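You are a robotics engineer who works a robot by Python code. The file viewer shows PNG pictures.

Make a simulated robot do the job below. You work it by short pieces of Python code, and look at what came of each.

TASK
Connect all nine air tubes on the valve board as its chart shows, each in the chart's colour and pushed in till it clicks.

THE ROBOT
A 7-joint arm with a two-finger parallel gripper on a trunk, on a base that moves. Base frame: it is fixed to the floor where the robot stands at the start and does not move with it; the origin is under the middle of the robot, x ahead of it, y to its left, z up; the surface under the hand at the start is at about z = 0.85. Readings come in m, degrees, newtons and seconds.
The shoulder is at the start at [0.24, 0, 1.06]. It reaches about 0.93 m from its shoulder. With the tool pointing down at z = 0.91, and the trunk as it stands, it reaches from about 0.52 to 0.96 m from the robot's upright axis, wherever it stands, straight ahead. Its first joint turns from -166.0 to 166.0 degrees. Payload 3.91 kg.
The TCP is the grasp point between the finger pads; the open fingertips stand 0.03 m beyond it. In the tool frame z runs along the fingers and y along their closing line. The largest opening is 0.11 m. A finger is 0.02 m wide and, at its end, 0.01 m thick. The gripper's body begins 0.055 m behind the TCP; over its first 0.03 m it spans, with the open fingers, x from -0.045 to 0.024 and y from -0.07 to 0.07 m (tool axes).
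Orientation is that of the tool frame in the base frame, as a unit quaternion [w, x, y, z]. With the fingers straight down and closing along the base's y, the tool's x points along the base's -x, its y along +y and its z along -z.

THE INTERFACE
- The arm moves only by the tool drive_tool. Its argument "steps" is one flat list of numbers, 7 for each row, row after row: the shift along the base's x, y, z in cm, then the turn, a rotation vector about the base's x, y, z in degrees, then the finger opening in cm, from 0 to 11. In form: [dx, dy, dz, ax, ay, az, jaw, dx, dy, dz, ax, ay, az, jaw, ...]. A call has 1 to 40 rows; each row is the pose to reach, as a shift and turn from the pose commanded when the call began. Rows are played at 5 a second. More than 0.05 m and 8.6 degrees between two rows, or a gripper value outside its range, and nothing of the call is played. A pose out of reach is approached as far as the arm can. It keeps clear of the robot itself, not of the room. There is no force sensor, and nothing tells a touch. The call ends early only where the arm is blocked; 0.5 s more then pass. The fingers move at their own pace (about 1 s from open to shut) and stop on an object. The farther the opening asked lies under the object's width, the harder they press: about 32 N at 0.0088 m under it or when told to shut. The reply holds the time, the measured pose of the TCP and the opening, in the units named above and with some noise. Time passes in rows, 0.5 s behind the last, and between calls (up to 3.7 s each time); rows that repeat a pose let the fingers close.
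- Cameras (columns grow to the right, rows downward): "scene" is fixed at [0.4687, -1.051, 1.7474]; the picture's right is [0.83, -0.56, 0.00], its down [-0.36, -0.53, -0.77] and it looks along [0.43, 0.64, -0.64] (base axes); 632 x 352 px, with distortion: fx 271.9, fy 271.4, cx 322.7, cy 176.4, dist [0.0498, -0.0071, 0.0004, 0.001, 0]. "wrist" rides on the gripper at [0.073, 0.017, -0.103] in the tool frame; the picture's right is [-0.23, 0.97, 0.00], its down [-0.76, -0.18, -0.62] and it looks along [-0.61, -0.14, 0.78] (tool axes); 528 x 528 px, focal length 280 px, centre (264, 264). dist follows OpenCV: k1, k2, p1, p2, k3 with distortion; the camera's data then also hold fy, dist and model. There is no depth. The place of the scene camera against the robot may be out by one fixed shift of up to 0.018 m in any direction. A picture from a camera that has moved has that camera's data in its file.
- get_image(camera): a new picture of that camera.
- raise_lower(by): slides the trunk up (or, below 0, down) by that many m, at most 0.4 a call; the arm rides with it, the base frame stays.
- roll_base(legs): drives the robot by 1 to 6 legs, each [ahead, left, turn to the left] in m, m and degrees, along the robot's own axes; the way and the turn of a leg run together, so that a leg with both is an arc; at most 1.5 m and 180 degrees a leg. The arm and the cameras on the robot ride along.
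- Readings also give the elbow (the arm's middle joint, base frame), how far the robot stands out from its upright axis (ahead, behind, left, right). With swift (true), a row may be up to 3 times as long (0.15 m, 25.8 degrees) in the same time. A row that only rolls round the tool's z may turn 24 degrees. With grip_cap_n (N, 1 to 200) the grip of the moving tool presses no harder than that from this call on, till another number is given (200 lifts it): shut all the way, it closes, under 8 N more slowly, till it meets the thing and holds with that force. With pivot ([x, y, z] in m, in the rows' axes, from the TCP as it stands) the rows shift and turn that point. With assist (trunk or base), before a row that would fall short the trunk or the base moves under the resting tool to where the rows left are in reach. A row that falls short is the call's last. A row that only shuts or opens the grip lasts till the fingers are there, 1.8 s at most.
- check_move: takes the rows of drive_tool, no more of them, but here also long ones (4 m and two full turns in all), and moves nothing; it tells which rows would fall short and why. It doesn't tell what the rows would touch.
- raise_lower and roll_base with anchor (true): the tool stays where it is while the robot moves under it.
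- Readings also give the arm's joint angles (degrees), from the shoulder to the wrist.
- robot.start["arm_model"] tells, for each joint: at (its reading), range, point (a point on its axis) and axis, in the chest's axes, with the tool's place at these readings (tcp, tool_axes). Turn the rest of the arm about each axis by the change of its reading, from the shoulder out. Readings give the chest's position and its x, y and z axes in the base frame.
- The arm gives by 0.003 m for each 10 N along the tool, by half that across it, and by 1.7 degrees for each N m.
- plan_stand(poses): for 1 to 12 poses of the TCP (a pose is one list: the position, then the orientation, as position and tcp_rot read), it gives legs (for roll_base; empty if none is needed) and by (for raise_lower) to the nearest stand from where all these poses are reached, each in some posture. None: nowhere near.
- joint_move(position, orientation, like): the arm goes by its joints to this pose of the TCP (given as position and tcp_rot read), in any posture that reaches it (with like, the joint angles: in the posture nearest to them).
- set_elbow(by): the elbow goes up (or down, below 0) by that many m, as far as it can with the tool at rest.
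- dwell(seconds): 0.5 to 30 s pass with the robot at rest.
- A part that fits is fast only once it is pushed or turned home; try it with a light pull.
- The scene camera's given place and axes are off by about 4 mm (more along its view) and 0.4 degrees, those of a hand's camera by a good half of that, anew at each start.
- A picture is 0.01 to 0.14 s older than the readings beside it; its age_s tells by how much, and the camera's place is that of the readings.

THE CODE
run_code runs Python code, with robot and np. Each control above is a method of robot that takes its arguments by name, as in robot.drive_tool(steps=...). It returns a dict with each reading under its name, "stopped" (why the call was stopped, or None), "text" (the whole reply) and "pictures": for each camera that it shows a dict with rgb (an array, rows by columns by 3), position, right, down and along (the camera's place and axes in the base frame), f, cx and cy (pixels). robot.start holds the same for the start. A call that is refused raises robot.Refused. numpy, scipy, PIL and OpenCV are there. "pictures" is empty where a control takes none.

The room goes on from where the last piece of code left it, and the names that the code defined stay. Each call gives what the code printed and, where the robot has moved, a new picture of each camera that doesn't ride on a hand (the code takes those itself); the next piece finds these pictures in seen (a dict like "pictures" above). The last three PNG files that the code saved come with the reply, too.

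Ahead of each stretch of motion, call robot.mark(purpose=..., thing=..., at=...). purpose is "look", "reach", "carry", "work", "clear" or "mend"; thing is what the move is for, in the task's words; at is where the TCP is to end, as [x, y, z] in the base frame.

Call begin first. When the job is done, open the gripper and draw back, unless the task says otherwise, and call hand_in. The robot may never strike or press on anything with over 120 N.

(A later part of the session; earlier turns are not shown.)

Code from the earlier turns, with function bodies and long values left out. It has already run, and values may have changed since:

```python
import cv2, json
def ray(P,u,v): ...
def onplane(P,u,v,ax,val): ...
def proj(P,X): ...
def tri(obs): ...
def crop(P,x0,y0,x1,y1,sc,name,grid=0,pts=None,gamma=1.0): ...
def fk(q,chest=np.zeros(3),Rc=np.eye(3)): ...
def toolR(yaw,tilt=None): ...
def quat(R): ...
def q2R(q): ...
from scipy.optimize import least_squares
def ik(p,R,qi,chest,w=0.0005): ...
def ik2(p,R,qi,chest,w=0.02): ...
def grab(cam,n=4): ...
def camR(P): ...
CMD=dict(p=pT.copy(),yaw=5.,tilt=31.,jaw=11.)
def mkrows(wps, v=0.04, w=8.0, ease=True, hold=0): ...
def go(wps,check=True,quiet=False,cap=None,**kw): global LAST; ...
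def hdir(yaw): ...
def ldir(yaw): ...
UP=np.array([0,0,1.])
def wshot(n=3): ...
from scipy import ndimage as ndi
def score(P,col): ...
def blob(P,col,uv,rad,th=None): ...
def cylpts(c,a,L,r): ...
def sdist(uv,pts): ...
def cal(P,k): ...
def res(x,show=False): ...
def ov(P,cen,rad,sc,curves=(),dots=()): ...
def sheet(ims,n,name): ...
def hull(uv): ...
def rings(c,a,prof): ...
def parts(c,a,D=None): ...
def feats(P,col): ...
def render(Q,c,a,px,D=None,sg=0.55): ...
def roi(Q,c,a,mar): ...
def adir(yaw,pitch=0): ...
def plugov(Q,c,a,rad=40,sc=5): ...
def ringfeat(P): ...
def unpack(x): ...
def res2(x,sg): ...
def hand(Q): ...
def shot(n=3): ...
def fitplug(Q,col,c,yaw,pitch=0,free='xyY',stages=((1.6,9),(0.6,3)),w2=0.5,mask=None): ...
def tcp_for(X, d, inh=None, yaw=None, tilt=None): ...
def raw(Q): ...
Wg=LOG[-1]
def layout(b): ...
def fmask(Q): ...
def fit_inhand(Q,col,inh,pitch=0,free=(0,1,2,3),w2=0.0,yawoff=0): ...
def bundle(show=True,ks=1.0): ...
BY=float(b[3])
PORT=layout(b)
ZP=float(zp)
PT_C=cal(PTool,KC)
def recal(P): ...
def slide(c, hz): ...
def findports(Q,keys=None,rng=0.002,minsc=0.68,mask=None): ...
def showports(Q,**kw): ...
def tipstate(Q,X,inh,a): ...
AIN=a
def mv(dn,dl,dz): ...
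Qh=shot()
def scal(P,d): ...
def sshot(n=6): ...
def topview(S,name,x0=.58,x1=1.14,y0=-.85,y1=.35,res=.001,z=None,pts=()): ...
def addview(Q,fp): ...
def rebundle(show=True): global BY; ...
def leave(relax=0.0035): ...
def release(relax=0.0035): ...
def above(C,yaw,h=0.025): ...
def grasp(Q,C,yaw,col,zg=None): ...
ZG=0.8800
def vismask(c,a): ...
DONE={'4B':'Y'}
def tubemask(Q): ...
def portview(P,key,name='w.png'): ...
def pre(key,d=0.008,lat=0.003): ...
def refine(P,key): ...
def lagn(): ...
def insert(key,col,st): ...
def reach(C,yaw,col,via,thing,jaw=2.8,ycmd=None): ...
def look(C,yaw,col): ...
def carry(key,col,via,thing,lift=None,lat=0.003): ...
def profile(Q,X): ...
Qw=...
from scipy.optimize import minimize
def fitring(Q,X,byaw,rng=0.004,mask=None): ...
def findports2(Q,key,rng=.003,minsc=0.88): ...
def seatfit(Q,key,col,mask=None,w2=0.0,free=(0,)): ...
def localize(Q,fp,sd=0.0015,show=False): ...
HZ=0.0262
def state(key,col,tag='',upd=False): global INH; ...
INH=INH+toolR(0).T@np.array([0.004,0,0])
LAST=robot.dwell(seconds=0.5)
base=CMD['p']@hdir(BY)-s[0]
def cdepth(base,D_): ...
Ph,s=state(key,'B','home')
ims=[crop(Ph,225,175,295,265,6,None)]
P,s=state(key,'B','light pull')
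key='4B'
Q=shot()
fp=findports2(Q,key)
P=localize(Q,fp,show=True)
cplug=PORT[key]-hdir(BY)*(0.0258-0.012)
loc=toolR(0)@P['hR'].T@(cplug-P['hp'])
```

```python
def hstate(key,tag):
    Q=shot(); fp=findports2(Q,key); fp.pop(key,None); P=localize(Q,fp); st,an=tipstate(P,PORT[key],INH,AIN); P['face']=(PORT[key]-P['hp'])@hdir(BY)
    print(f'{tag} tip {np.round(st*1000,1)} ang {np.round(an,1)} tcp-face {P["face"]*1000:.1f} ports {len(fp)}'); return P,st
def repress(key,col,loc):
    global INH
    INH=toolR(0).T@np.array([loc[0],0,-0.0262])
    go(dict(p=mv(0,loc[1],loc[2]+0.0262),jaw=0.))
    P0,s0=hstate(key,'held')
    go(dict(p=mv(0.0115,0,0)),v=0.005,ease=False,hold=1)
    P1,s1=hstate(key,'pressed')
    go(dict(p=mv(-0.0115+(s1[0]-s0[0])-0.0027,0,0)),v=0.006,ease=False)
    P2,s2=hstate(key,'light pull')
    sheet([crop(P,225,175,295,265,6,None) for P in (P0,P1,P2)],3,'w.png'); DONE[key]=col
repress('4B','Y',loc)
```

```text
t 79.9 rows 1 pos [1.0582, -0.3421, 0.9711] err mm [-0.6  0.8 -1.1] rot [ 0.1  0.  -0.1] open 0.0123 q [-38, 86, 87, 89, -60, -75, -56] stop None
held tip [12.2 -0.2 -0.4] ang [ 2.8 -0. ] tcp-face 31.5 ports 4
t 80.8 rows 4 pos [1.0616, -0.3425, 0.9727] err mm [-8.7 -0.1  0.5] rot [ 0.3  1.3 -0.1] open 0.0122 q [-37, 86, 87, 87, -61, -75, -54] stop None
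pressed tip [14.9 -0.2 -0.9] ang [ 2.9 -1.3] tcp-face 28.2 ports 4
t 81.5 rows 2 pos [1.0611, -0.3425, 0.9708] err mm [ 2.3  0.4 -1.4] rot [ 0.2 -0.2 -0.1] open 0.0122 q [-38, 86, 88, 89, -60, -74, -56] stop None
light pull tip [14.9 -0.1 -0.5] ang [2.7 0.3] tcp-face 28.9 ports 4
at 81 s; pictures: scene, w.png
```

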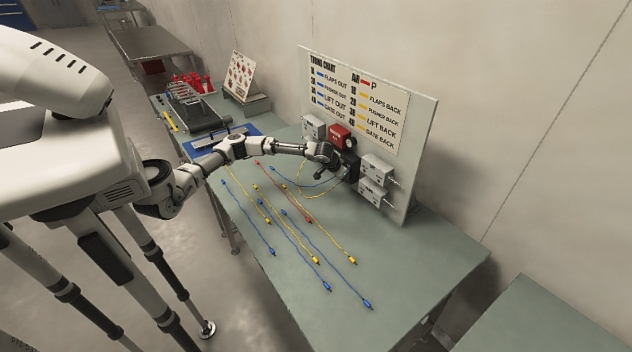

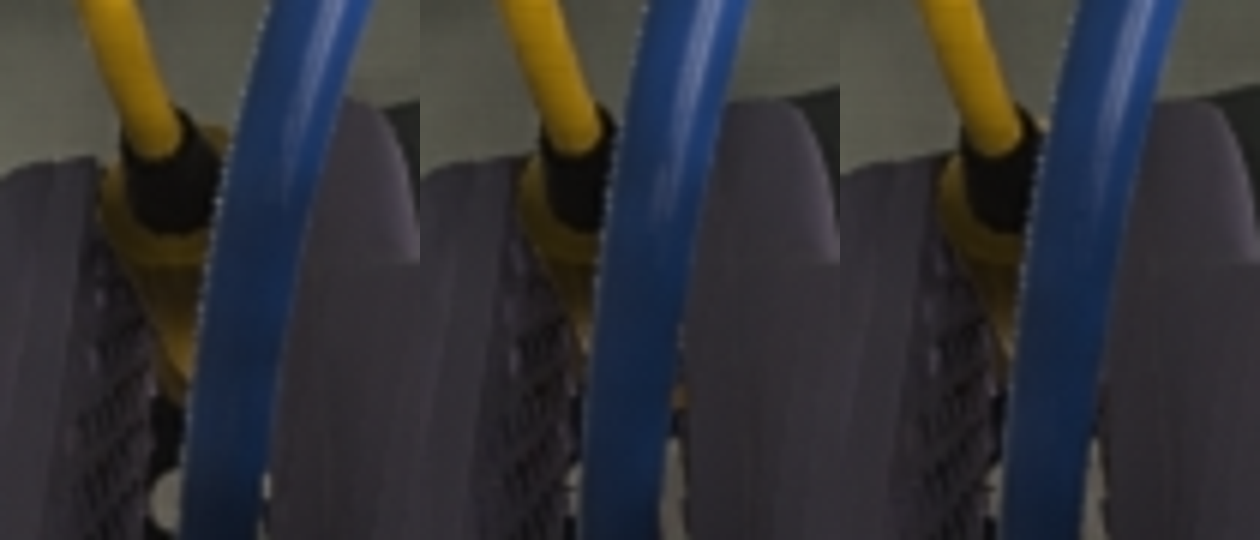

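```python
def scenefit(S,col,C,yaw):
    Q=dict(S); c,y,_,e=fitplug(Q,col,np.array([C[0],C[1],ZP]),yaw,free='xy',w2=0.0,stages=((1.2,4),(0.7,2))); return c
_roi=roi
def roi(Q,c,a,mar):
    pr=parts(c,a); uv=proj(Q,np.vstack([pr['stem'],pr['body'],pr['cone']])); H,W_=Q['rgb'].shape[:2] if 'rgb' in Q else (528,528)
    lo=np.clip(np.floor(uv.min(0)-mar),0,[W_-1,H-1]).astype(int); hi=np.clip(np.ceil(uv.max(0)+mar),0,[W_-1,H-1]).astype(int)
    yy,xx=np.mgrid[lo[1]:hi[1]+1,lo[0]:hi[0]+1]; px=np.stack([xx.ravel(),yy.ravel()],1)
    return px[sdist(uv,px.astype(float))<mar]
S=sshot(); C=scenefit(S,'B',(0.878,0.028),93); print(C)
GH=0.0165
def look(C,yaw,col):
    Q=shot(); avg=(Q['hp']+CMD['p']*1.5+np.array(LAST['position']))/3.5; Q['position']=Q['position']+avg-Q['hp']; Q['hp']=avg
    C2,yw2,_,e=fitplug(Q,col,C,yaw,w2=0.15,stages=((3,16),(1.4,8),(0.6,3))); print('plug',np.round(C2,4),round(yw2,1),'e',round(e,2),'moved',np.round((C2-C)*1000,1))
    plugov(Q,C2,hdir(yw2),110,3).save('w.png'); return Q,C2,yw2,e
def reach(C,yaw,col,via,thing,jaw=2.8,ycmd=None,out=None):
    robot.mark(purpose='reach',thing=thing,at=[float(x) for x in above(C,yaw,0)])
    p=CMD['p'].copy(); yc=yaw if ycmd is None else ycmd
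    via=[dict(v) for v in via]; via[0]['jaw']=jaw
    go([dict(p=p+(-hdir(BY)*0.025+UP*0.03 if out is None else out),v=0.025)]+via+[dict(p=above(C,yc,0.065),yaw=yc),dict(p=above(C,yc),v=0.025)])
    return look(C,yaw,col)
release(0.0027)
Q,C,yw,e=reach(C,94.,'B',[dict(p=np.array([0.95,-0.16,1.04]),yaw=45)],'free end of the blue tube',out=-hdir(BY)*0.04+UP*0.078)
```

```text
[0.87948111 0.03055833 0.85469608]
t 87.1 rows 22 pos [0.8832, 0.0156, 0.9047] err mm [2.6 1.5 0. ] rot [-0.2  0.1  0.1] open 0.027 q [-69, 87, 98, 95, -60, -98, -120] stop None
plug [0.8823 0.0324 0.8547] 97.3 e 0.21 moved [2.8 1.9 0. ]
at 87 s; pictures: scene, w.png
```

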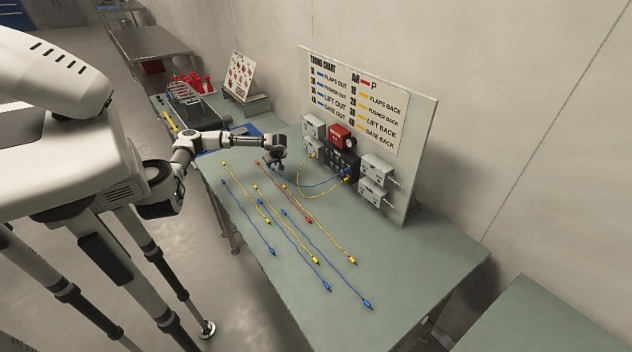

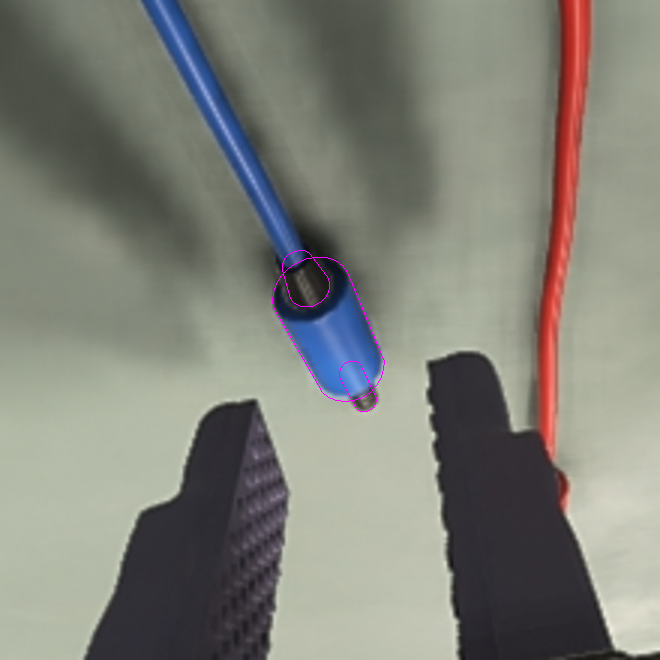

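```python
INH0=toolR(0).T@np.array([GH,0,-HZ])
def grasp(Q,C,yaw,col,zg=None):
    global INH
    pg=C-hdir(yaw)*GH-(Q['hp']-CMD['p']); pg[2]=zg or ZG
    go([dict(p=pg+UP*0.007,yaw=yaw),dict(p=pg,v=0.007)],v=0.014,quiet=True)
    go(dict(jaw=0.))
    G=shot(); x,c,a,e=fit_inhand(G,col,INH0,free=(0,1,2)); x4=fit_inhand(G,col,c,free=(0,1,2,3,4))[0]
    INH=slide(c,HZ); print('in hand (h,l,z) mm',np.round(toolR(0)@INH*1000,1),'free',np.round(toolR(0)@c*1000,1),'pitch,yaw',np.round(x4[3:],1),'e',round(e,2))
    plugov(dict(PT_C,rgb=G['rgb']),c,a,40,5).save('g.png')
    assert 0.011<LAST['opening']<0.0145 and (toolR(0)@INH)[0]>0.0138
    return G
def insert(key,col,st,name):
    robot.mark(purpose='work',thing=f'plug into {name}',at=[float(x) for x in mv(0.0148-st[0],-st[1],-st[2])])
    base=CMD['p']@hdir(BY)-st[0]; dz=-0.0003-st[2]
    go([dict(p=mv(-0.002-st[0],-st[1],dz),v=0.005),dict(p=mv(0.007-st[0],-st[1],dz),v=0.0045)],ease=False,quiet=True)
    P,s=state(key,col,'entered')
    if s[0]<0.003 or abs(s[1])>0.0015 or abs(s[2])>0.0018: portview(P,key); raise RuntimeError('not entered')
    go(dict(p=cdepth(base,0.0245)),v=0.005,ease=False)
    P,s1=state(key,col,'home')
    hd=tipstate(P,PORT[key],INH,AIN)[0][0]
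    if s1[0]<0.0132 or P['face']<0.0250 or P['pitch']>-0.8: portview(P,key); raise RuntimeError('not surely home')
    go(dict(p=cdepth(base,hd-0.0027)),v=0.006,ease=False,quiet=True)
    P2,s2=state(key,col,'light pull')
    sheet([crop(P,225,175,295,265,5,None),crop(P2,225,175,295,265,5,None)],2,'w.png')
    if s2[0]<s1[0]-0.0007: raise RuntimeError('came out')
    DONE[key]=col; return P2
G=grasp(Q,C,yw,'B')
key='GAo'
P,st=carry(key,'B',[dict(p=np.array([0.94,0.01,0.965]),yaw=48)],'blue tube to GATE OUT')
```

```text
t 88.8 rows 1 pos [0.8846, 0.017, 0.8805] err mm [1.1 1.8 0.5] rot [ 0.1  0.  -0.1] open 0.0121 q [-68, 85, 100, 92, -58, -97, -123] stop None
in hand (h,l,z) mm [ 18.1  -0.  -26.2] free [ 18.   -0.  -26.1] pitch,yaw [-2.8  0.1] e 0.28
t 92.7 rows 17 pos [1.022, -0.0072, 0.9587] err mm [-0.6 -1.2 -0.6] rot [-0.1 -0.4 -0. ] open 0.0121 q [-69, 87, 92, 81, -78, -58, -18] stop None
 tip [-8.3  2.8 -0.5] ang [2.7 0.4] inhand shift [-0.5  0.   0. ] h 17.6 tcp-face 51.9 ports 1
at 93 s; pictures: scene, g.png, w.png
```

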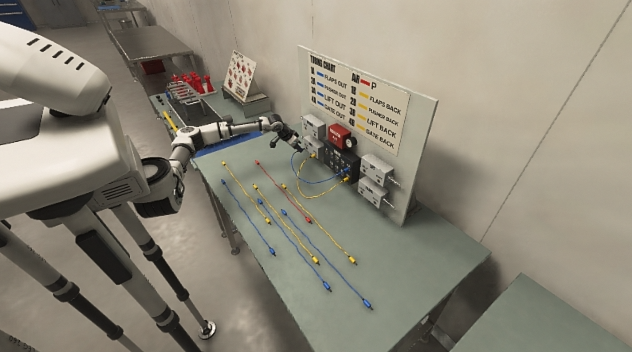

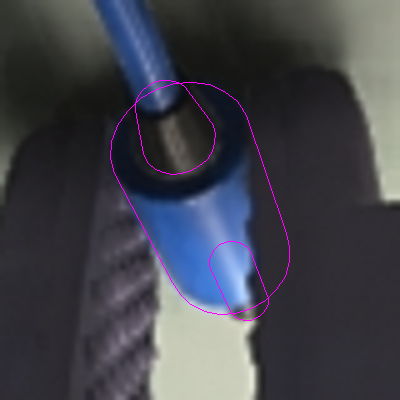

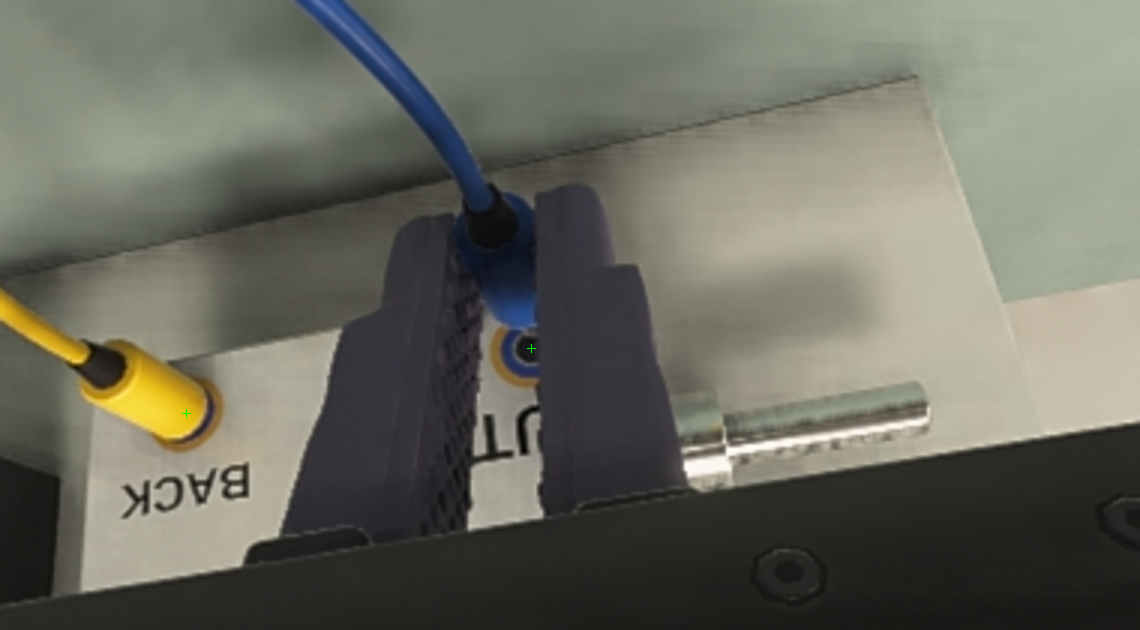

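```python
LAB={}
def plainmask(Q):
    a=Q['rgb'].astype(float); sat=(a.max(2)-a.min(2))/(a.max(2)+30)
    return vismask(INH,AIN)&(cv2.dilate((sat>0.25).astype(np.uint8),np.ones((5,5),np.uint8))==0)
def gray(Q): return np.log(ndi.gaussian_filter(Q['rgb'].astype(float).mean(2),0.6)+15)
def samp(img,uv,**k): return ndi.map_coordinates(img,[uv[:,1],uv[:,0]],order=1,**k)
def setlabels(P):
    LAB.clear(); m=plainmask(P).astype(float); g=gray(P)
    for k in PORT:
        if (PORT[k]-P['position'])@P['along']<0.03 or np.linalg.norm(PORT[k]-P['hp'])>0.2: continue
        A,B=np.meshgrid(np.arange(-.018,.0181,.0005),np.arange(.0105,.028,.0005)); X=PORT[k]+np.outer(A.ravel(),ldir(BY))+np.outer(B.ravel(),UP)
        uv=proj(P,X); w=samp(m,uv,mode='constant')>0.99
        if w.sum()>350 and samp(g,uv[w]).std()>0.15: LAB['L'+k]=(X[w],samp(g,uv[w]))
def findlabels(Q,rng=.003):
    m=plainmask(Q).astype(float); g=gray(Q); out={}; e1=ldir(BY)
    for k,(X,T) in LAB.items():
        def cost(d):
            uv=proj(Q,X+e1*d[0]+UP*d[1]); v=samp(g,uv,mode='nearest'); w=samp(m,uv,mode='constant')
            if w.sum()<220: return 0
            vm=v-(w*v).sum()/w.sum(); tm=T-(w*T).sum()/w.sum(); return -(w*vm*tm).sum()/np.sqrt((w*vm*vm).sum()*(w*tm*tm).sum()+1e-12)
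        gs=np.arange(-rng,rng+1e-6,.00075); best=min([(cost((a,b)),a,b) for a in gs for b in gs])
        o=minimize(lambda d:cost(d/1000),np.array(best[1:])*1000,method='Nelder-Mead',options=dict(xatol=.01,fatol=1e-5,initial_simplex=np.array(best[1:])*1000+np.array([[0,0],[.3,0],[0,.3]])))
        if -o.fun>0.85: out[k]=(X.mean(0),proj(Q,X.mean(0)+e1*o.x[0]/1000+UP*o.x[1]/1000)[0],-o.fun)
    return out
def localize(Q,fp,sd=0.0012,show=False,lab={}):
    ob=[(PORT[k],v[1],0.2+0.002*np.linalg.norm(v[1]-264)+0.25*(1-v[3])) for k,v in fp.items()]+[(v[0],v[1],0.3+0.002*np.linalg.norm(v[1]-264)) for v in lab.values()]
    if not ob: return Q
    def f(d):
        P=scal(Q,d); return np.r_[np.concatenate([(proj(P,X)[0]-u)/s for X,u,s in ob]),d[:3]/sd,d[3:]/0.001],P
    o=least_squares(lambda d:f(d)[0],np.zeros(6),x_scale=.001,loss='soft_l1',f_scale=1.5); P=f(o.x)[1]; P['hp'],P['hR']=hand(P)
    if show: print('  seen',list(fp)+list(lab),'shift',np.round((P['hp']-Q['hp'])*1000,1),'max res',np.round(np.abs(o.fun[:-6]).max(),1))
    return P
def state(key,col,tag='',upd=False,labels=True):
    global INH
    Q=shot(); x,c,a,e=fit_inhand(Q,col,INH,free=(0,1,2)); cs=slide(c,HZ); sh=toolR(0)@(cs-INH)
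    if upd: INH=cs; sh=sh*0
    fp=findports2(Q,key); lab=findlabels(Q) if (labels and len(fp)<3 and tag) else {}
    P=localize(Q,fp,lab=lab); P['fp']=fp; P['raw']=Q
    st,an=tipstate(P,PORT[key],INH,AIN); st[0]+=sh[0]
    P['face']=(PORT[key]-P['hp'])@hdir(BY); P['pitch']=an[1]
    print(f'{tag} tip {np.round(st*1000,1)} ang {np.round(an,1)} inhand shift {np.round(sh*1000,1)} h {(toolR(0)@cs)[0]*1000:.1f} tcp-face {P["face"]*1000:.1f} seen {list(fp)+list(lab)}'); return P,st
setlabels(P); print({k:len(v[0]) for k,v in LAB.items()})
Ppre=P
P=insert(key,'B',st,'GATE OUT')
```

```text
{'LGAb': 2454, 'LGAo': 739}
entered tip [ 6.2 -0.1 -0.7] ang [ 2.7 -0.4] inhand shift [ 0.   0.1 -0. ] h 18.1 tcp-face 37.5 seen ['GAo', 'LGAb', 'LGAo']
t 94.9 rows 4 pos [1.0478, -0.0072, 0.9599] err mm [-7.7 -0.   0.4] rot [0.1 1.5 0.1] open 0.0121 q [-63, 87, 90, 73, -80, -60, -15] stop None
home tip [15.7 -0.1 -1.3] ang [ 2.8 -1.4] inhand shift [-1.   0.2 -0. ] h 17.1 tcp-face 26.5 seen ['LGAb', 'LGAo']
light pull tip [15.7  0.  -0.7] ang [ 2.7 -0.2] inhand shift [-0.8  0.2 -0. ] h 17.3 tcp-face 27.2 seen ['LGAb', 'LGAo']
at 96 s; pictures: scene, w.png
```

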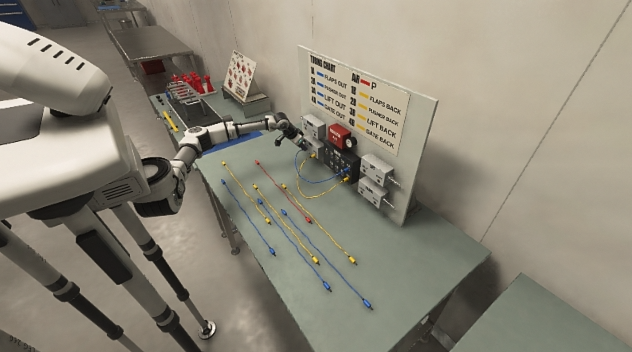

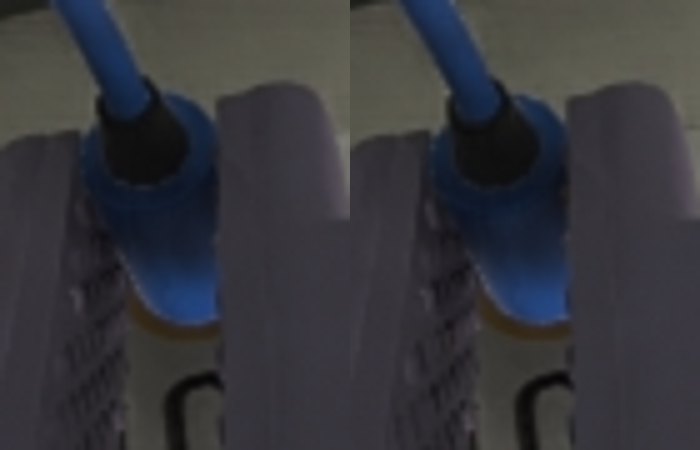

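```python
print('pull lag',lagn(),LAST['tcp_rot'],quat(toolR(BY)))
Pref=P
release(0.0027)
key='GAb'
tgt=PORT[key]-hdir(BY)*0.031+UP*0.0257
robot.mark(purpose='mend',thing='yellow plug into GATE BACK',at=[float(x) for x in tgt])
p=CMD['p'].copy()
go([dict(p=p-hdir(BY)*0.008+UP*0.024,v=0.02),dict(p=tgt-hdir(BY)*0.008+UP*0.024,jaw=2.6),dict(p=tgt,v=0.015)],v=0.035)
DONE.pop('GAb')
INH=toolR(0).T@np.array([0.0172,0,-0.0262])
Q=shot(); fp=findports2(Q,key); fp.pop(key,None); lab=findlabels(Q); P=localize(Q,fp,lab=lab,show=True)
cplug=PORT[key]-hdir(BY)*(0.0258-0.012); loc=toolR(0)@P['hR'].T@(cplug-P['hp']); print(loc)
plugov(P,cplug,hdir(BY),90,5).save('w.png')
```

```text
pull lag -0.002341663316337647 [0.267, -0.023, 0.963, 0.009] [np.float64(0.2671631993585446), np.float64(-0.022855316673021903), np.float64(0.9633593747147696), np.float64(0.006338340275689022)]
t 98.7 rows 7 pos [1.0473, -0.0875, 0.9585] err mm [-0.   0.1 -0.3] rot [-0.2  0.1  0.2] open 0.0252 q [-62, 88, 93, 84, -74, -59, -29] stop None
  seen ['1B', 'LGAb', 'LGAo'] shift [ 0.2 -0.5  0.5] max res 0.3
[ 0.01723379 -0.00031326 -0.02555076]
at 99 s; pictures: scene, w.png
```

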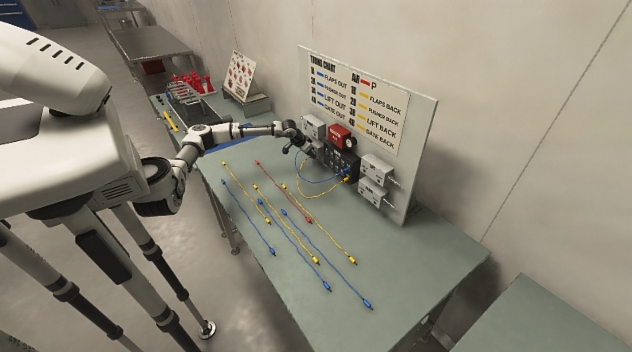

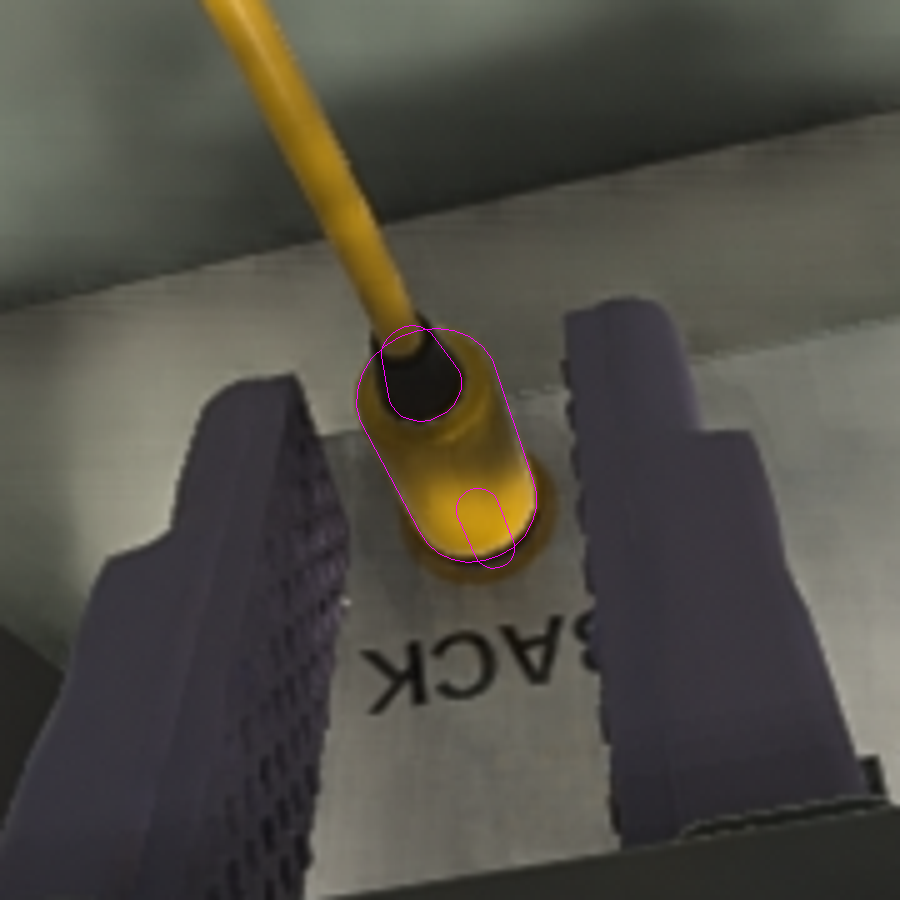

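```python
def hstate(key,tag):
    Q=shot(); fp=findports2(Q,key); fp.pop(key,None); P=localize(Q,fp,lab=findlabels(Q)); st,an=tipstate(P,PORT[key],INH,AIN); P['face']=(PORT[key]-P['hp'])@hdir(BY)
    print(f'{tag} tip {np.round(st*1000,1)} ang {np.round(an,1)} tcp-face {P["face"]*1000:.1f} ports {len(fp)}'); return P,st
repress('GAb','Y',loc)
S=sshot(); topview(S,'s.png')
```

```text
t 99.3 rows 1 pos [1.0472, -0.0875, 0.9585] err mm [-0.2  0.4 -0.9] rot [-0.2  0.3  0.2] open 0.0126 q [-62, 88, 93, 84, -74, -59, -29] stop None
held tip [11.9  0.4 -0.8] ang [ 2.8 -0.2] tcp-face 31.0 ports 1
t 100.2 rows 4 pos [1.0516, -0.0871, 0.9594] err mm [-7.2  0.2 -0. ] rot [-0.4  1.3  0.2] open 0.0126 q [-60, 88, 92, 81, -76, -60, -28] stop None
pressed tip [14.9  0.3 -1. ] ang [ 2.8 -1.3] tcp-face 27.5 ports 1
t 101.1 rows 2 pos [1.0505, -0.0863, 0.9581] err mm [ 2.8  1.6 -1.3] rot [0.  0.3 0.3] open 0.0126 q [-61, 88, 92, 83, -74, -60, -29] stop None
light pull tip [14.8  0.2 -0.8] ang [ 2.9 -0.2] tcp-face 28.1 ports 1
at 101 s; pictures: scene, w.png, s.png
```

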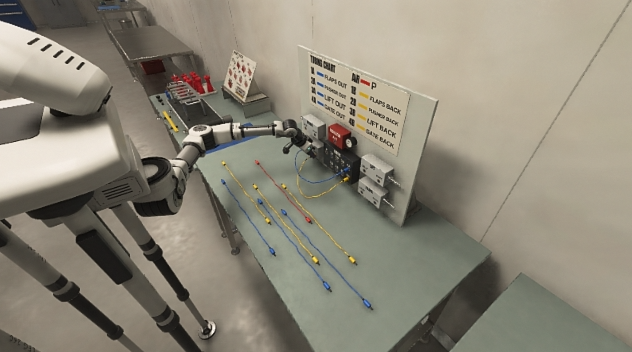

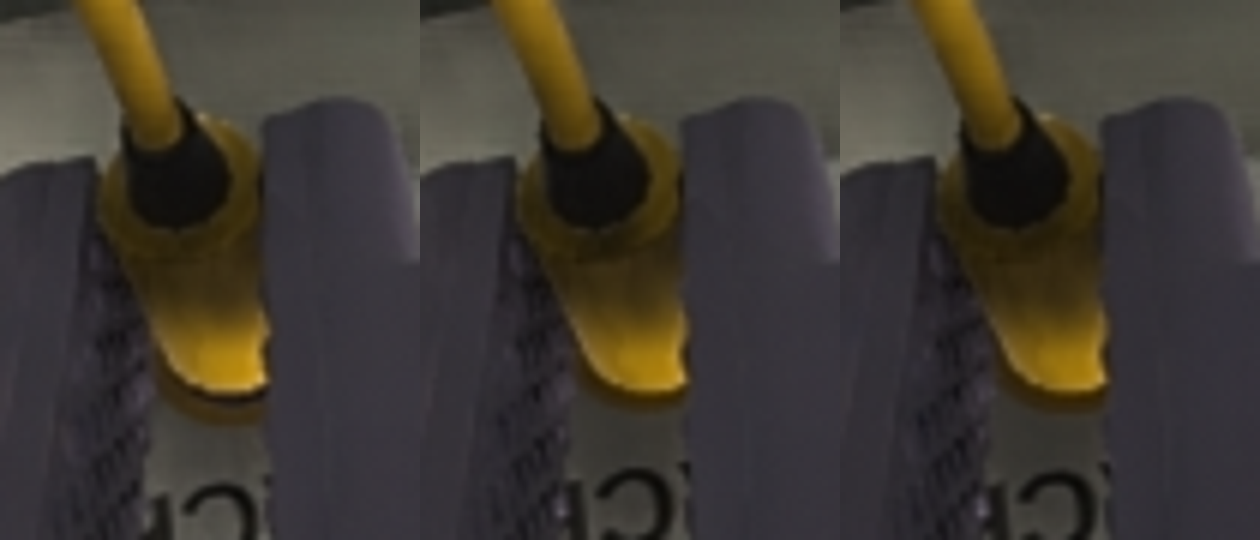

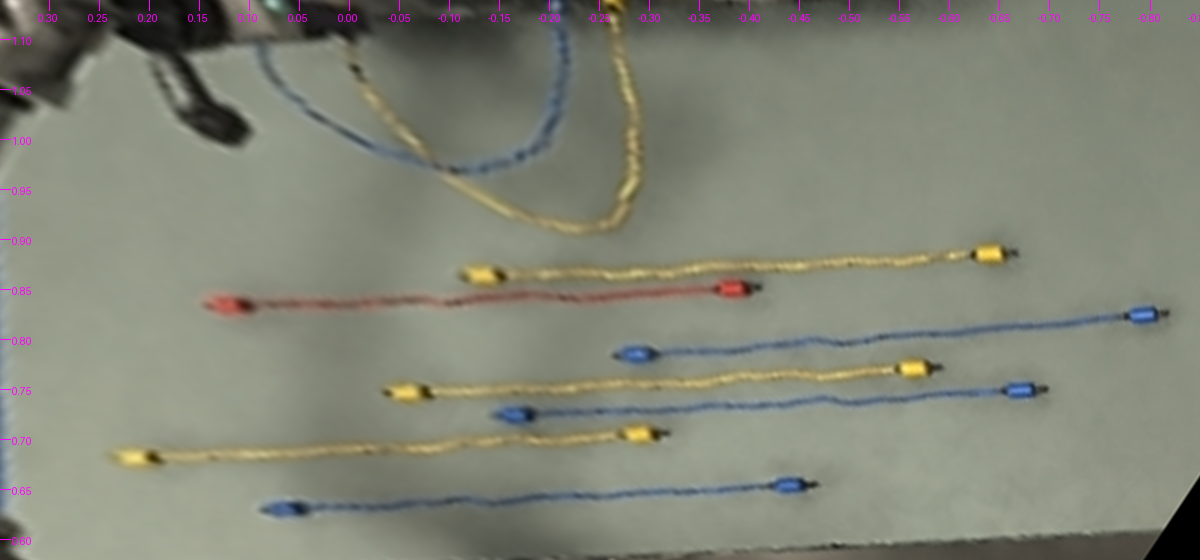

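```python
release(0.0027)
Q,C,yw,e=reach(np.array([0.866,-0.132,ZP]),92.8,'Y',[dict(p=np.array([0.94,-0.115,1.02]),yaw=48)],'yellow tube',jaw=2.3)
```

```text
t 106.2 rows 19 pos [0.8669, -0.149, 0.9043] err mm [ 0.1 -0.5 -0.4] rot [ 0.2 -0.  -0.2] open 0.0224 q [-56, 95, 107, 106, -71, -98, -144] stop None
plug [ 0.8653 -0.131   0.8547] 92.2 e 0.19 moved [-0.7  1.   0. ]
at 106 s; pictures: scene, w.png
```

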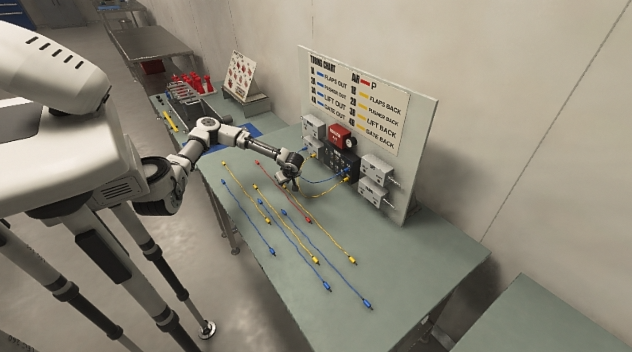

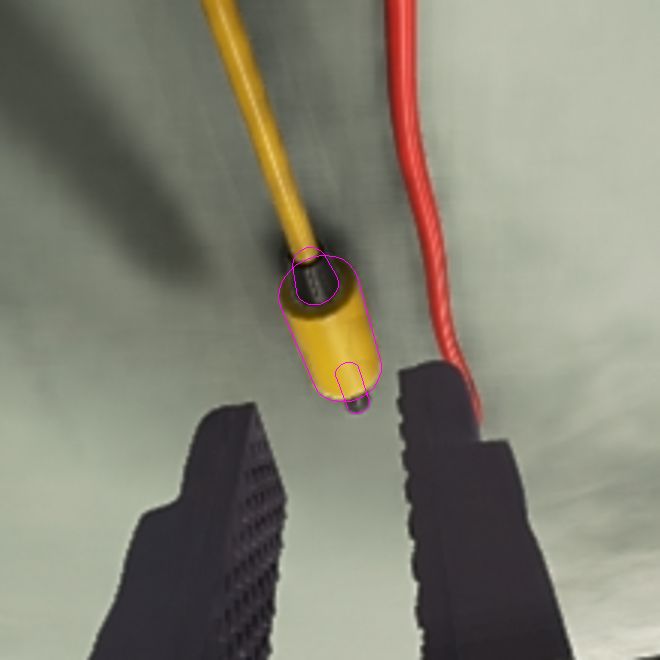

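```python
def obstacles(Q,C,yaw,cols='RYB',z=None):
    out={}
    for col in cols:
        f1,_=feats(Q,col); yy,xx=np.nonzero((f1>0.7)&(Q['rgb'].max(2)>70))
        if len(xx)==0: continue
        d=Q['along']+np.outer((xx-Q['cx'])/Q['f'],Q['right'])+np.outer((yy-Q['cy'])/Q['f'],Q['down']); ok=d[:,2]<-0.05; d=d[ok]
        X=Q['position']+d*(((z or ZP-0.005)-Q['position'][2])/d[:,2])[:,None]-C; h=X@hdir(yaw); l=X@ldir(yaw)
        m=(h>-0.02)&(h<0.006)&(abs(l)<0.045)&(abs(l)>0.0105)
        if m.sum()>5: out[col]=(np.round(l[m][l[m]<0].max()*1000,1) if (l[m]<0).any() else None,np.round(l[m][l[m]>0].min()*1000,1) if (l[m]>0).any() else None)
    print('nearest edges (right,left) mm',out)
obstacles(Q,C,yw,'R')
```

```text
nearest edges (right,left) mm {'R': (None, np.float64(17.9))}
at 106 s; pictures: none, as the robot has not moved
```

```python
def grasp(Q,C,yaw,col,zg=None,jaw=None,lat=0,ycmd=None):
    global INH
    yc=yaw if ycmd is None else ycmd
    pg=C-hdir(yc)*GH-(Q['hp']-CMD['p'])+ldir(yaw)*lat; pg[2]=zg or ZG
    go([dict(p=pg+UP*0.009,yaw=yc,jaw=jaw or CMD['jaw']),dict(p=pg,v=0.007)],v=0.014,quiet=True)
    go(dict(jaw=0.))
    G=shot(); x,c,a,e=fit_inhand(G,col,INH0,free=(0,1,2)); x4=fit_inhand(G,col,c,free=(0,1,2,3,4))[0]
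    INH=slide(c,HZ); print('in hand (h,l,z) mm',np.round(toolR(0)@INH*1000,1),'free',np.round(toolR(0)@c*1000,1),'pitch,yaw',np.round(x4[3:],1),'e',round(e,2))
    plugov(dict(PT_C,rgb=G['rgb']),c,a,40,5).save('g.png')
    assert 0.011<LAST['opening']<0.0145 and (toolR(0)@INH)[0]>0.0138 and LAST['position'][2]<0.8828
    return G
def carry(key,col,via,thing,lift=None,lat=0.003,high=0.003):
    robot.mark(purpose='carry',thing=thing,at=[float(x) for x in tcp_for(PORT[key],-0.0148)])
    p0=CMD['p'].copy(); pp=pre(key,lat=lat); sg=np.sign(CMD['yaw']-BY)
    go([dict(p=p0+(np.array([0.002,0,0.03]) if lift is None else lift),yaw=CMD['yaw']-3*sg,v=0.025)]+via+[dict(p=pp-hdir(BY)*0.03+UP*high,yaw=BY+4*sg),dict(p=pp,yaw=BY,v=0.02)])
    P,st=state(key,col); portview(P,key); setlabels(P); return P,st
G=grasp(Q,C,yw,'Y',jaw=1.9,lat=-0.001)
key='1B'
P,st=carry(key,'Y',[dict(p=np.array([0.92,-0.18,0.995]),yaw=50)],'yellow tube to port 1B',lift=np.array([0,0,0.045]),high=0.015)
```

```text
t 108.0 rows 1 pos [0.8658, -0.1472, 0.8825] err mm [-0.7  0.5  2.5] rot [ 0.2 -0.1  0.2] open 0.0122 q [-55, 92, 108, 106, -69, -97, -145] stop None
in hand (h,l,z) mm [ 13.9   0.5 -26.2] free [ 16.7   0.1 -27.9] pitch,yaw [-1.8 -0.3] e 0.24
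t 111.9 rows 17 pos [1.0375, -0.222, 0.972] err mm [ 0.3 -1.2 -0.3] rot [0.1 0.  0. ] open 0.0122 q [-53, 97, 99, 94, -73, -60, -51] stop None
 tip [-8.   3.6 -0.7] ang [ 2.9 -0.1] inhand shift [-0.5  0.1  0. ] h 13.4 tcp-face 47.2 seen ['1B', '3B']
at 112 s; pictures: scene, g.png, w.png
```

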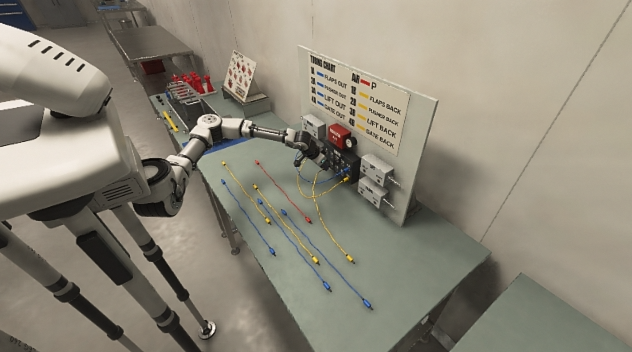

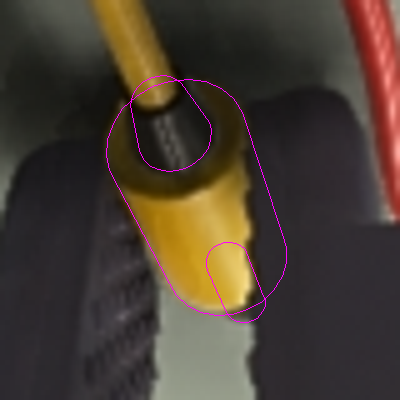

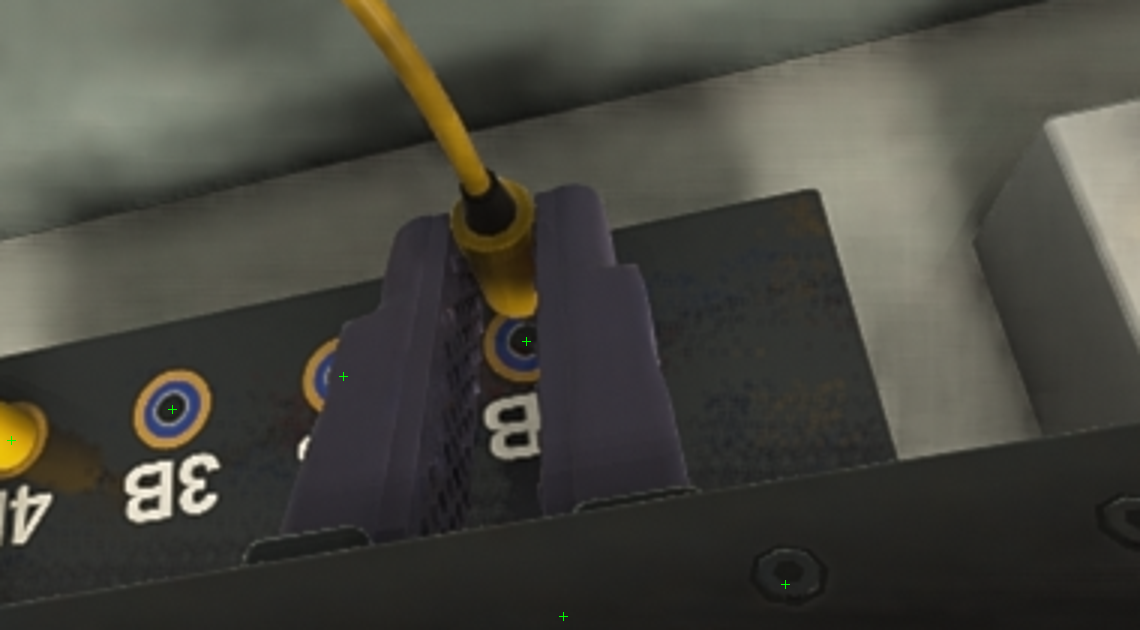

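```python
print('G cam z',G['hp'],'pre-grasp avg',Q['hp'],C)
def rimfit(Qx,col,c0):
    # fit the rear rim and front edge by gradient strength along the model outline
    g=Qx['rgb'].astype(float); gx=[ndi.gaussian_filter(g[...,i],0.6,order=(0,1)) for i in range(3)]; gy=[ndi.gaussian_filter(g[...,i],0.6,order=(1,0)) for i in range(3)]
    mag=np.sqrt(sum(a*a+b*b for a,b in zip(gx,gy)))
    x,c,a,e=fit_inhand(Qx,col,c0,free=(0,1,2)); return c
for nm,Qx in [('first at 4B',recal(Wg)),('first near',Qh),('second',Qw),('now',P['raw'])]:
    x,c,a,e=fit_inhand(Qx,'Y',INH,free=(0,1,2)); print(nm,np.round(toolR(0)@c*1000,1),np.round(toolR(0)@slide(c,HZ)*1000,1))
sheet([crop(x,225,175,285,245,8,None,gamma=0.7) for x in (Qh,P['raw'])],2,'w.png')
```

```text
G cam z [ 0.8672222  -0.14739301  0.88297406] pre-grasp avg [ 0.86717189 -0.14822207  0.90470164] [ 0.86526585 -0.13097976  0.85469608]
first at 4B [ 12.2  -0.  -27.2] [ 10.6   0.2 -26.2]
first near [ 12.6  -0.1 -27.5] [ 10.6   0.2 -26.2]
second [ 12.9  -0.1 -27.6] [ 10.7   0.2 -26.2]
now [ 17.8  -0.1 -28.8] [ 13.4   0.5 -26.2]
at 112 s; pictures: w.png
```

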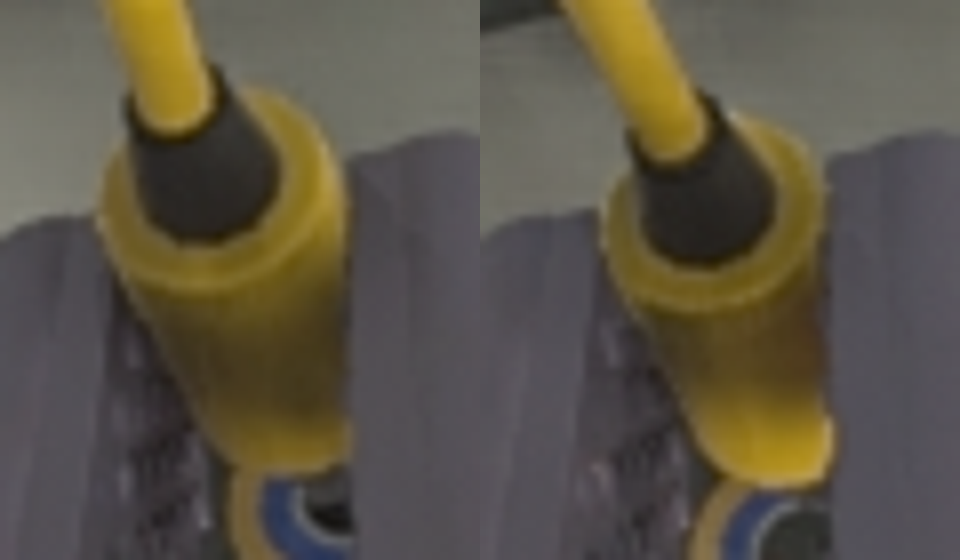

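```python
HZ=0.0277
x,c,a,e=fit_inhand(P['raw'],'Y',INH,free=(0,1,2)); INH=slide(c,HZ); st,an=tipstate(P,PORT[key],INH,AIN); print(st*1000)
P=insert(key,'Y',st,'port 1B')
S=sshot(); topview(S,'s.png')
```

```text
[-5.55033449  3.24586339 -2.20466141]
entered tip [ 6.   0.1 -0.1] ang [ 2.9 -0.4] inhand shift [ 0.1  0.  -0. ] h 16.0 tcp-face 35.6 seen ['2B', '3B', 'L1B', 'L3B', 'L4B', 'LGAb']
t 114.2 rows 4 pos [1.0582, -0.2232, 0.9737] err mm [-9.2 -0.6 -0.5] rot [0.1 1.7 0.2] open 0.0122 q [-49, 95, 98, 87, -75, -61, -47] stop None
home tip [15.2  0.1 -0.8] ang [ 2.9 -1.8] inhand shift [ 0.3  0.3 -0. ] h 16.2 tcp-face 25.9 seen ['2B', '3B', 'L1B', 'L3B', 'L4B', 'LGAb']
light pull tip [15.1  0.3 -0. ] ang [2.9 0.1] inhand shift [0.2 0.2 0. ] h 16.1 tcp-face 26.7 seen ['2B', '3B', 'L1B', 'L3B', 'L4B', 'LGAb']
at 115 s; pictures: scene, w.png, s.png
```

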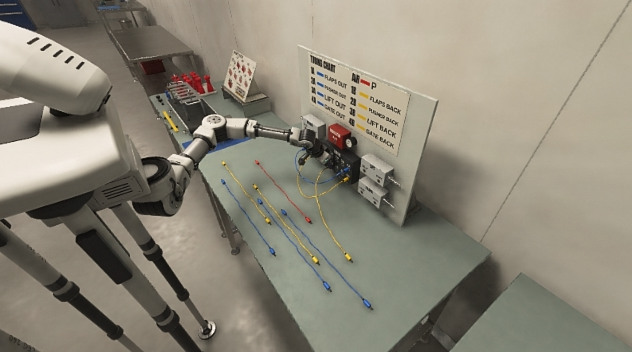

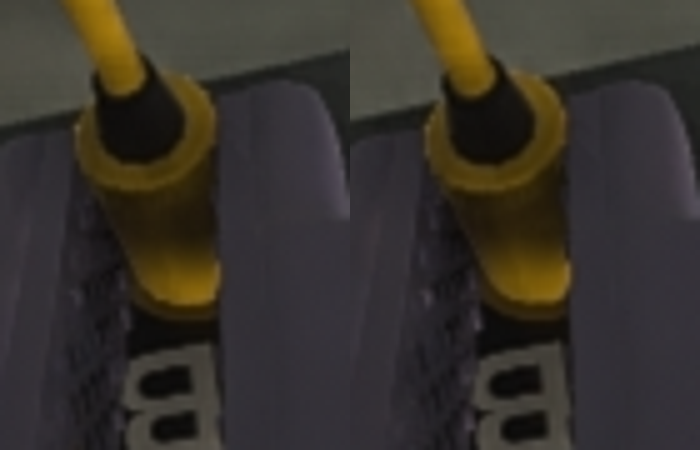

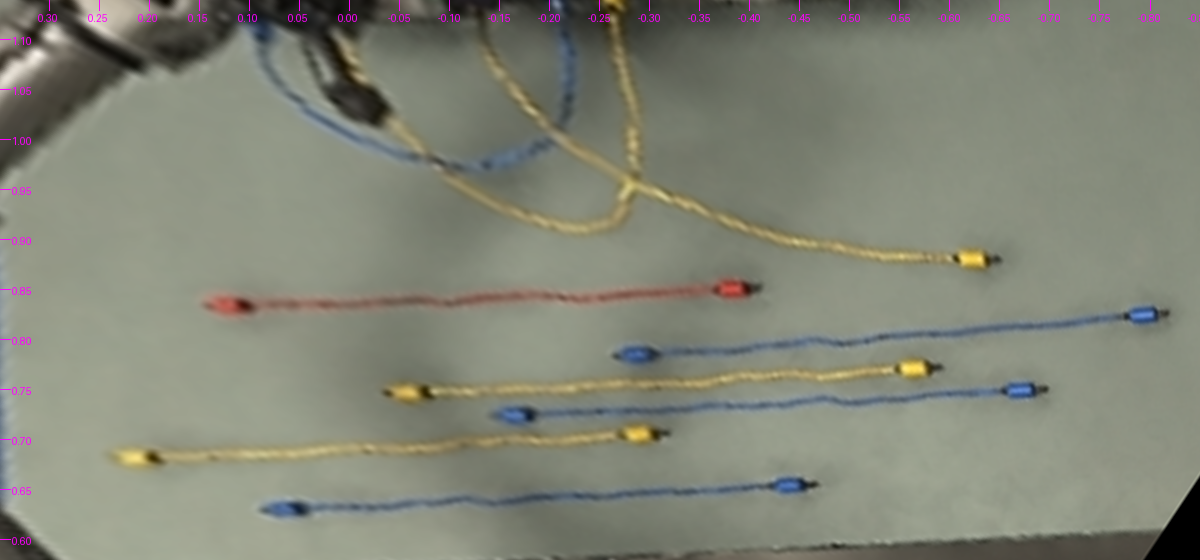

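```python
HZ=0.0262
C=scenefit(S,'Y',(0.881,-0.622),-91); print(C)
release(0.0027)
Q,C,yw,e=reach(C,-91.,'Y',[dict(p=np.array([0.95,-0.40,1.04]),yaw=-42)],'free end of the yellow tube',out=-hdir(BY)*0.025+UP*0.05)
obstacles(Q,C,yw)
```

```text
[ 0.88103029 -0.62482105  0.85469608]
t 120.8 rows 21 pos [0.882, -0.6086, 0.9055] err mm [ 0.7 -0.3  0.8] rot [ 0.   0.1 -0.3] open 0.0273 q [-24, 82, 95, 94, -94, -57, 25] stop None
plug [ 0.8815 -0.6233  0.8547] -91.8 e 0.16 moved [0.4 1.6 0. ]
nearest edges (right,left) mm {}
at 121 s; pictures: scene, w.png
```

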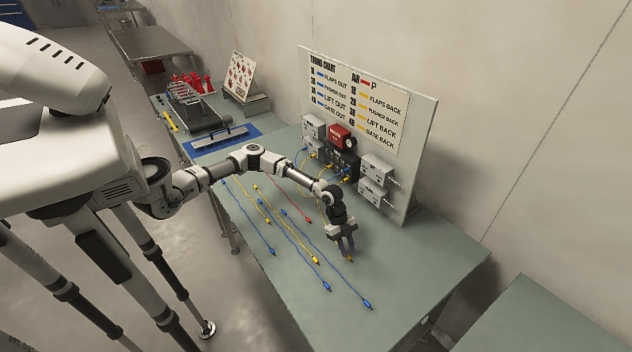

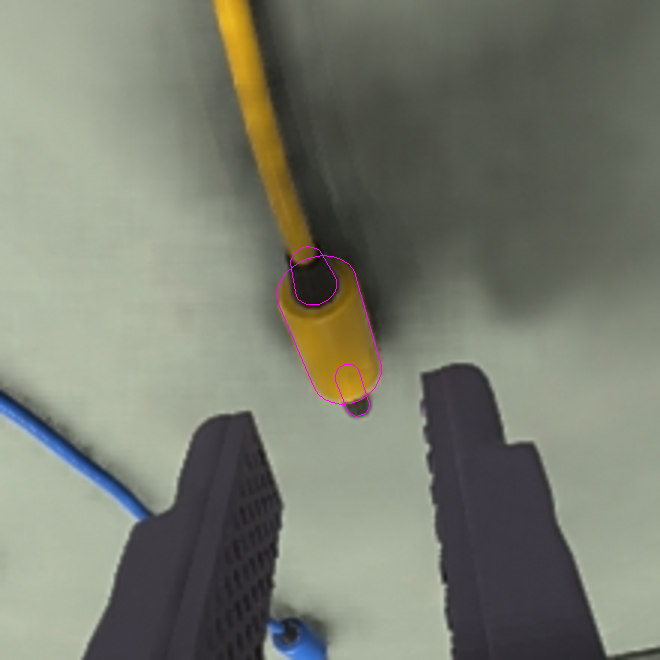

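```python
def grasp(Q,C,yaw,col,zg=None,jaw=None,lat=0,ycmd=None):
    global INH,HZ
    yc=yaw if ycmd is None else ycmd
    pg=C-hdir(yc)*GH-(Q['hp']-CMD['p'])+ldir(yaw)*lat; pg[2]=zg or ZG
    go([dict(p=pg+UP*0.009,yaw=yc,jaw=jaw or CMD['jaw']),dict(p=pg,v=0.007)],v=0.014,quiet=True)
    go(dict(jaw=0.))
    G=shot(); x,c,a,e=fit_inhand(G,col,INH0,free=(0,1,2)); x4=fit_inhand(G,col,c,free=(0,1,2,3,4))[0]
    dz=((LAST['position'][2]-0.8809)+(G['hp'][2]-0.8812))/2; HZ=0.0262+(dz if dz>0.0011 else 0)
    INH=slide(c,HZ); print('dz',round(dz*1000,1),'in hand (h,l,z) mm',np.round(toolR(0)@INH*1000,1),'free',np.round(toolR(0)@c*1000,1),'pitch,yaw',np.round(x4[3:],1),'e',round(e,2))
    plugov(dict(PT_C,rgb=G['rgb']),c,a,40,5).save('g.png')
    assert 0.011<LAST['opening']<0.0145 and (toolR(0)@INH)[0]>0.0142 and dz<0.002
    return G
G=grasp(Q,C,yw,'Y')
key='FLb'
P,st=carry(key,'Y',[dict(p=np.array([0.95,-0.57,0.955]),yaw=-45)],'yellow tube to FLAPS BACK')
```

```text
t 123.0 rows 1 pos [0.8812, -0.6062, 0.8811] err mm [0.1 1.1 1.1] rot [-0.   0.   0.1] open 0.0129 q [-24, 81, 97, 94, -94, -55, 26] stop None
dz -0.1 in hand (h,l,z) mm [ 16.4  -0.1 -26.2] free [ 14.7   0.2 -25.2] pitch,yaw [0.3 0.8] e 0.19
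t 126.8 rows 17 pos [1.0495, -0.5135, 0.96] err mm [1.3 0.8 0.4] rot [0.2 0.3 0.1] open 0.0129 q [-17, 93, 98, 80, -64, -71, -72] stop None
 tip [-7.9  4.2  0.6] ang [ 2.7 -0.1] inhand shift [-0.2  0.2 -0. ] h 16.3 tcp-face 49.9 seen ['FLo', 'FLb']
at 127 s; pictures: scene, g.png, w.png
```

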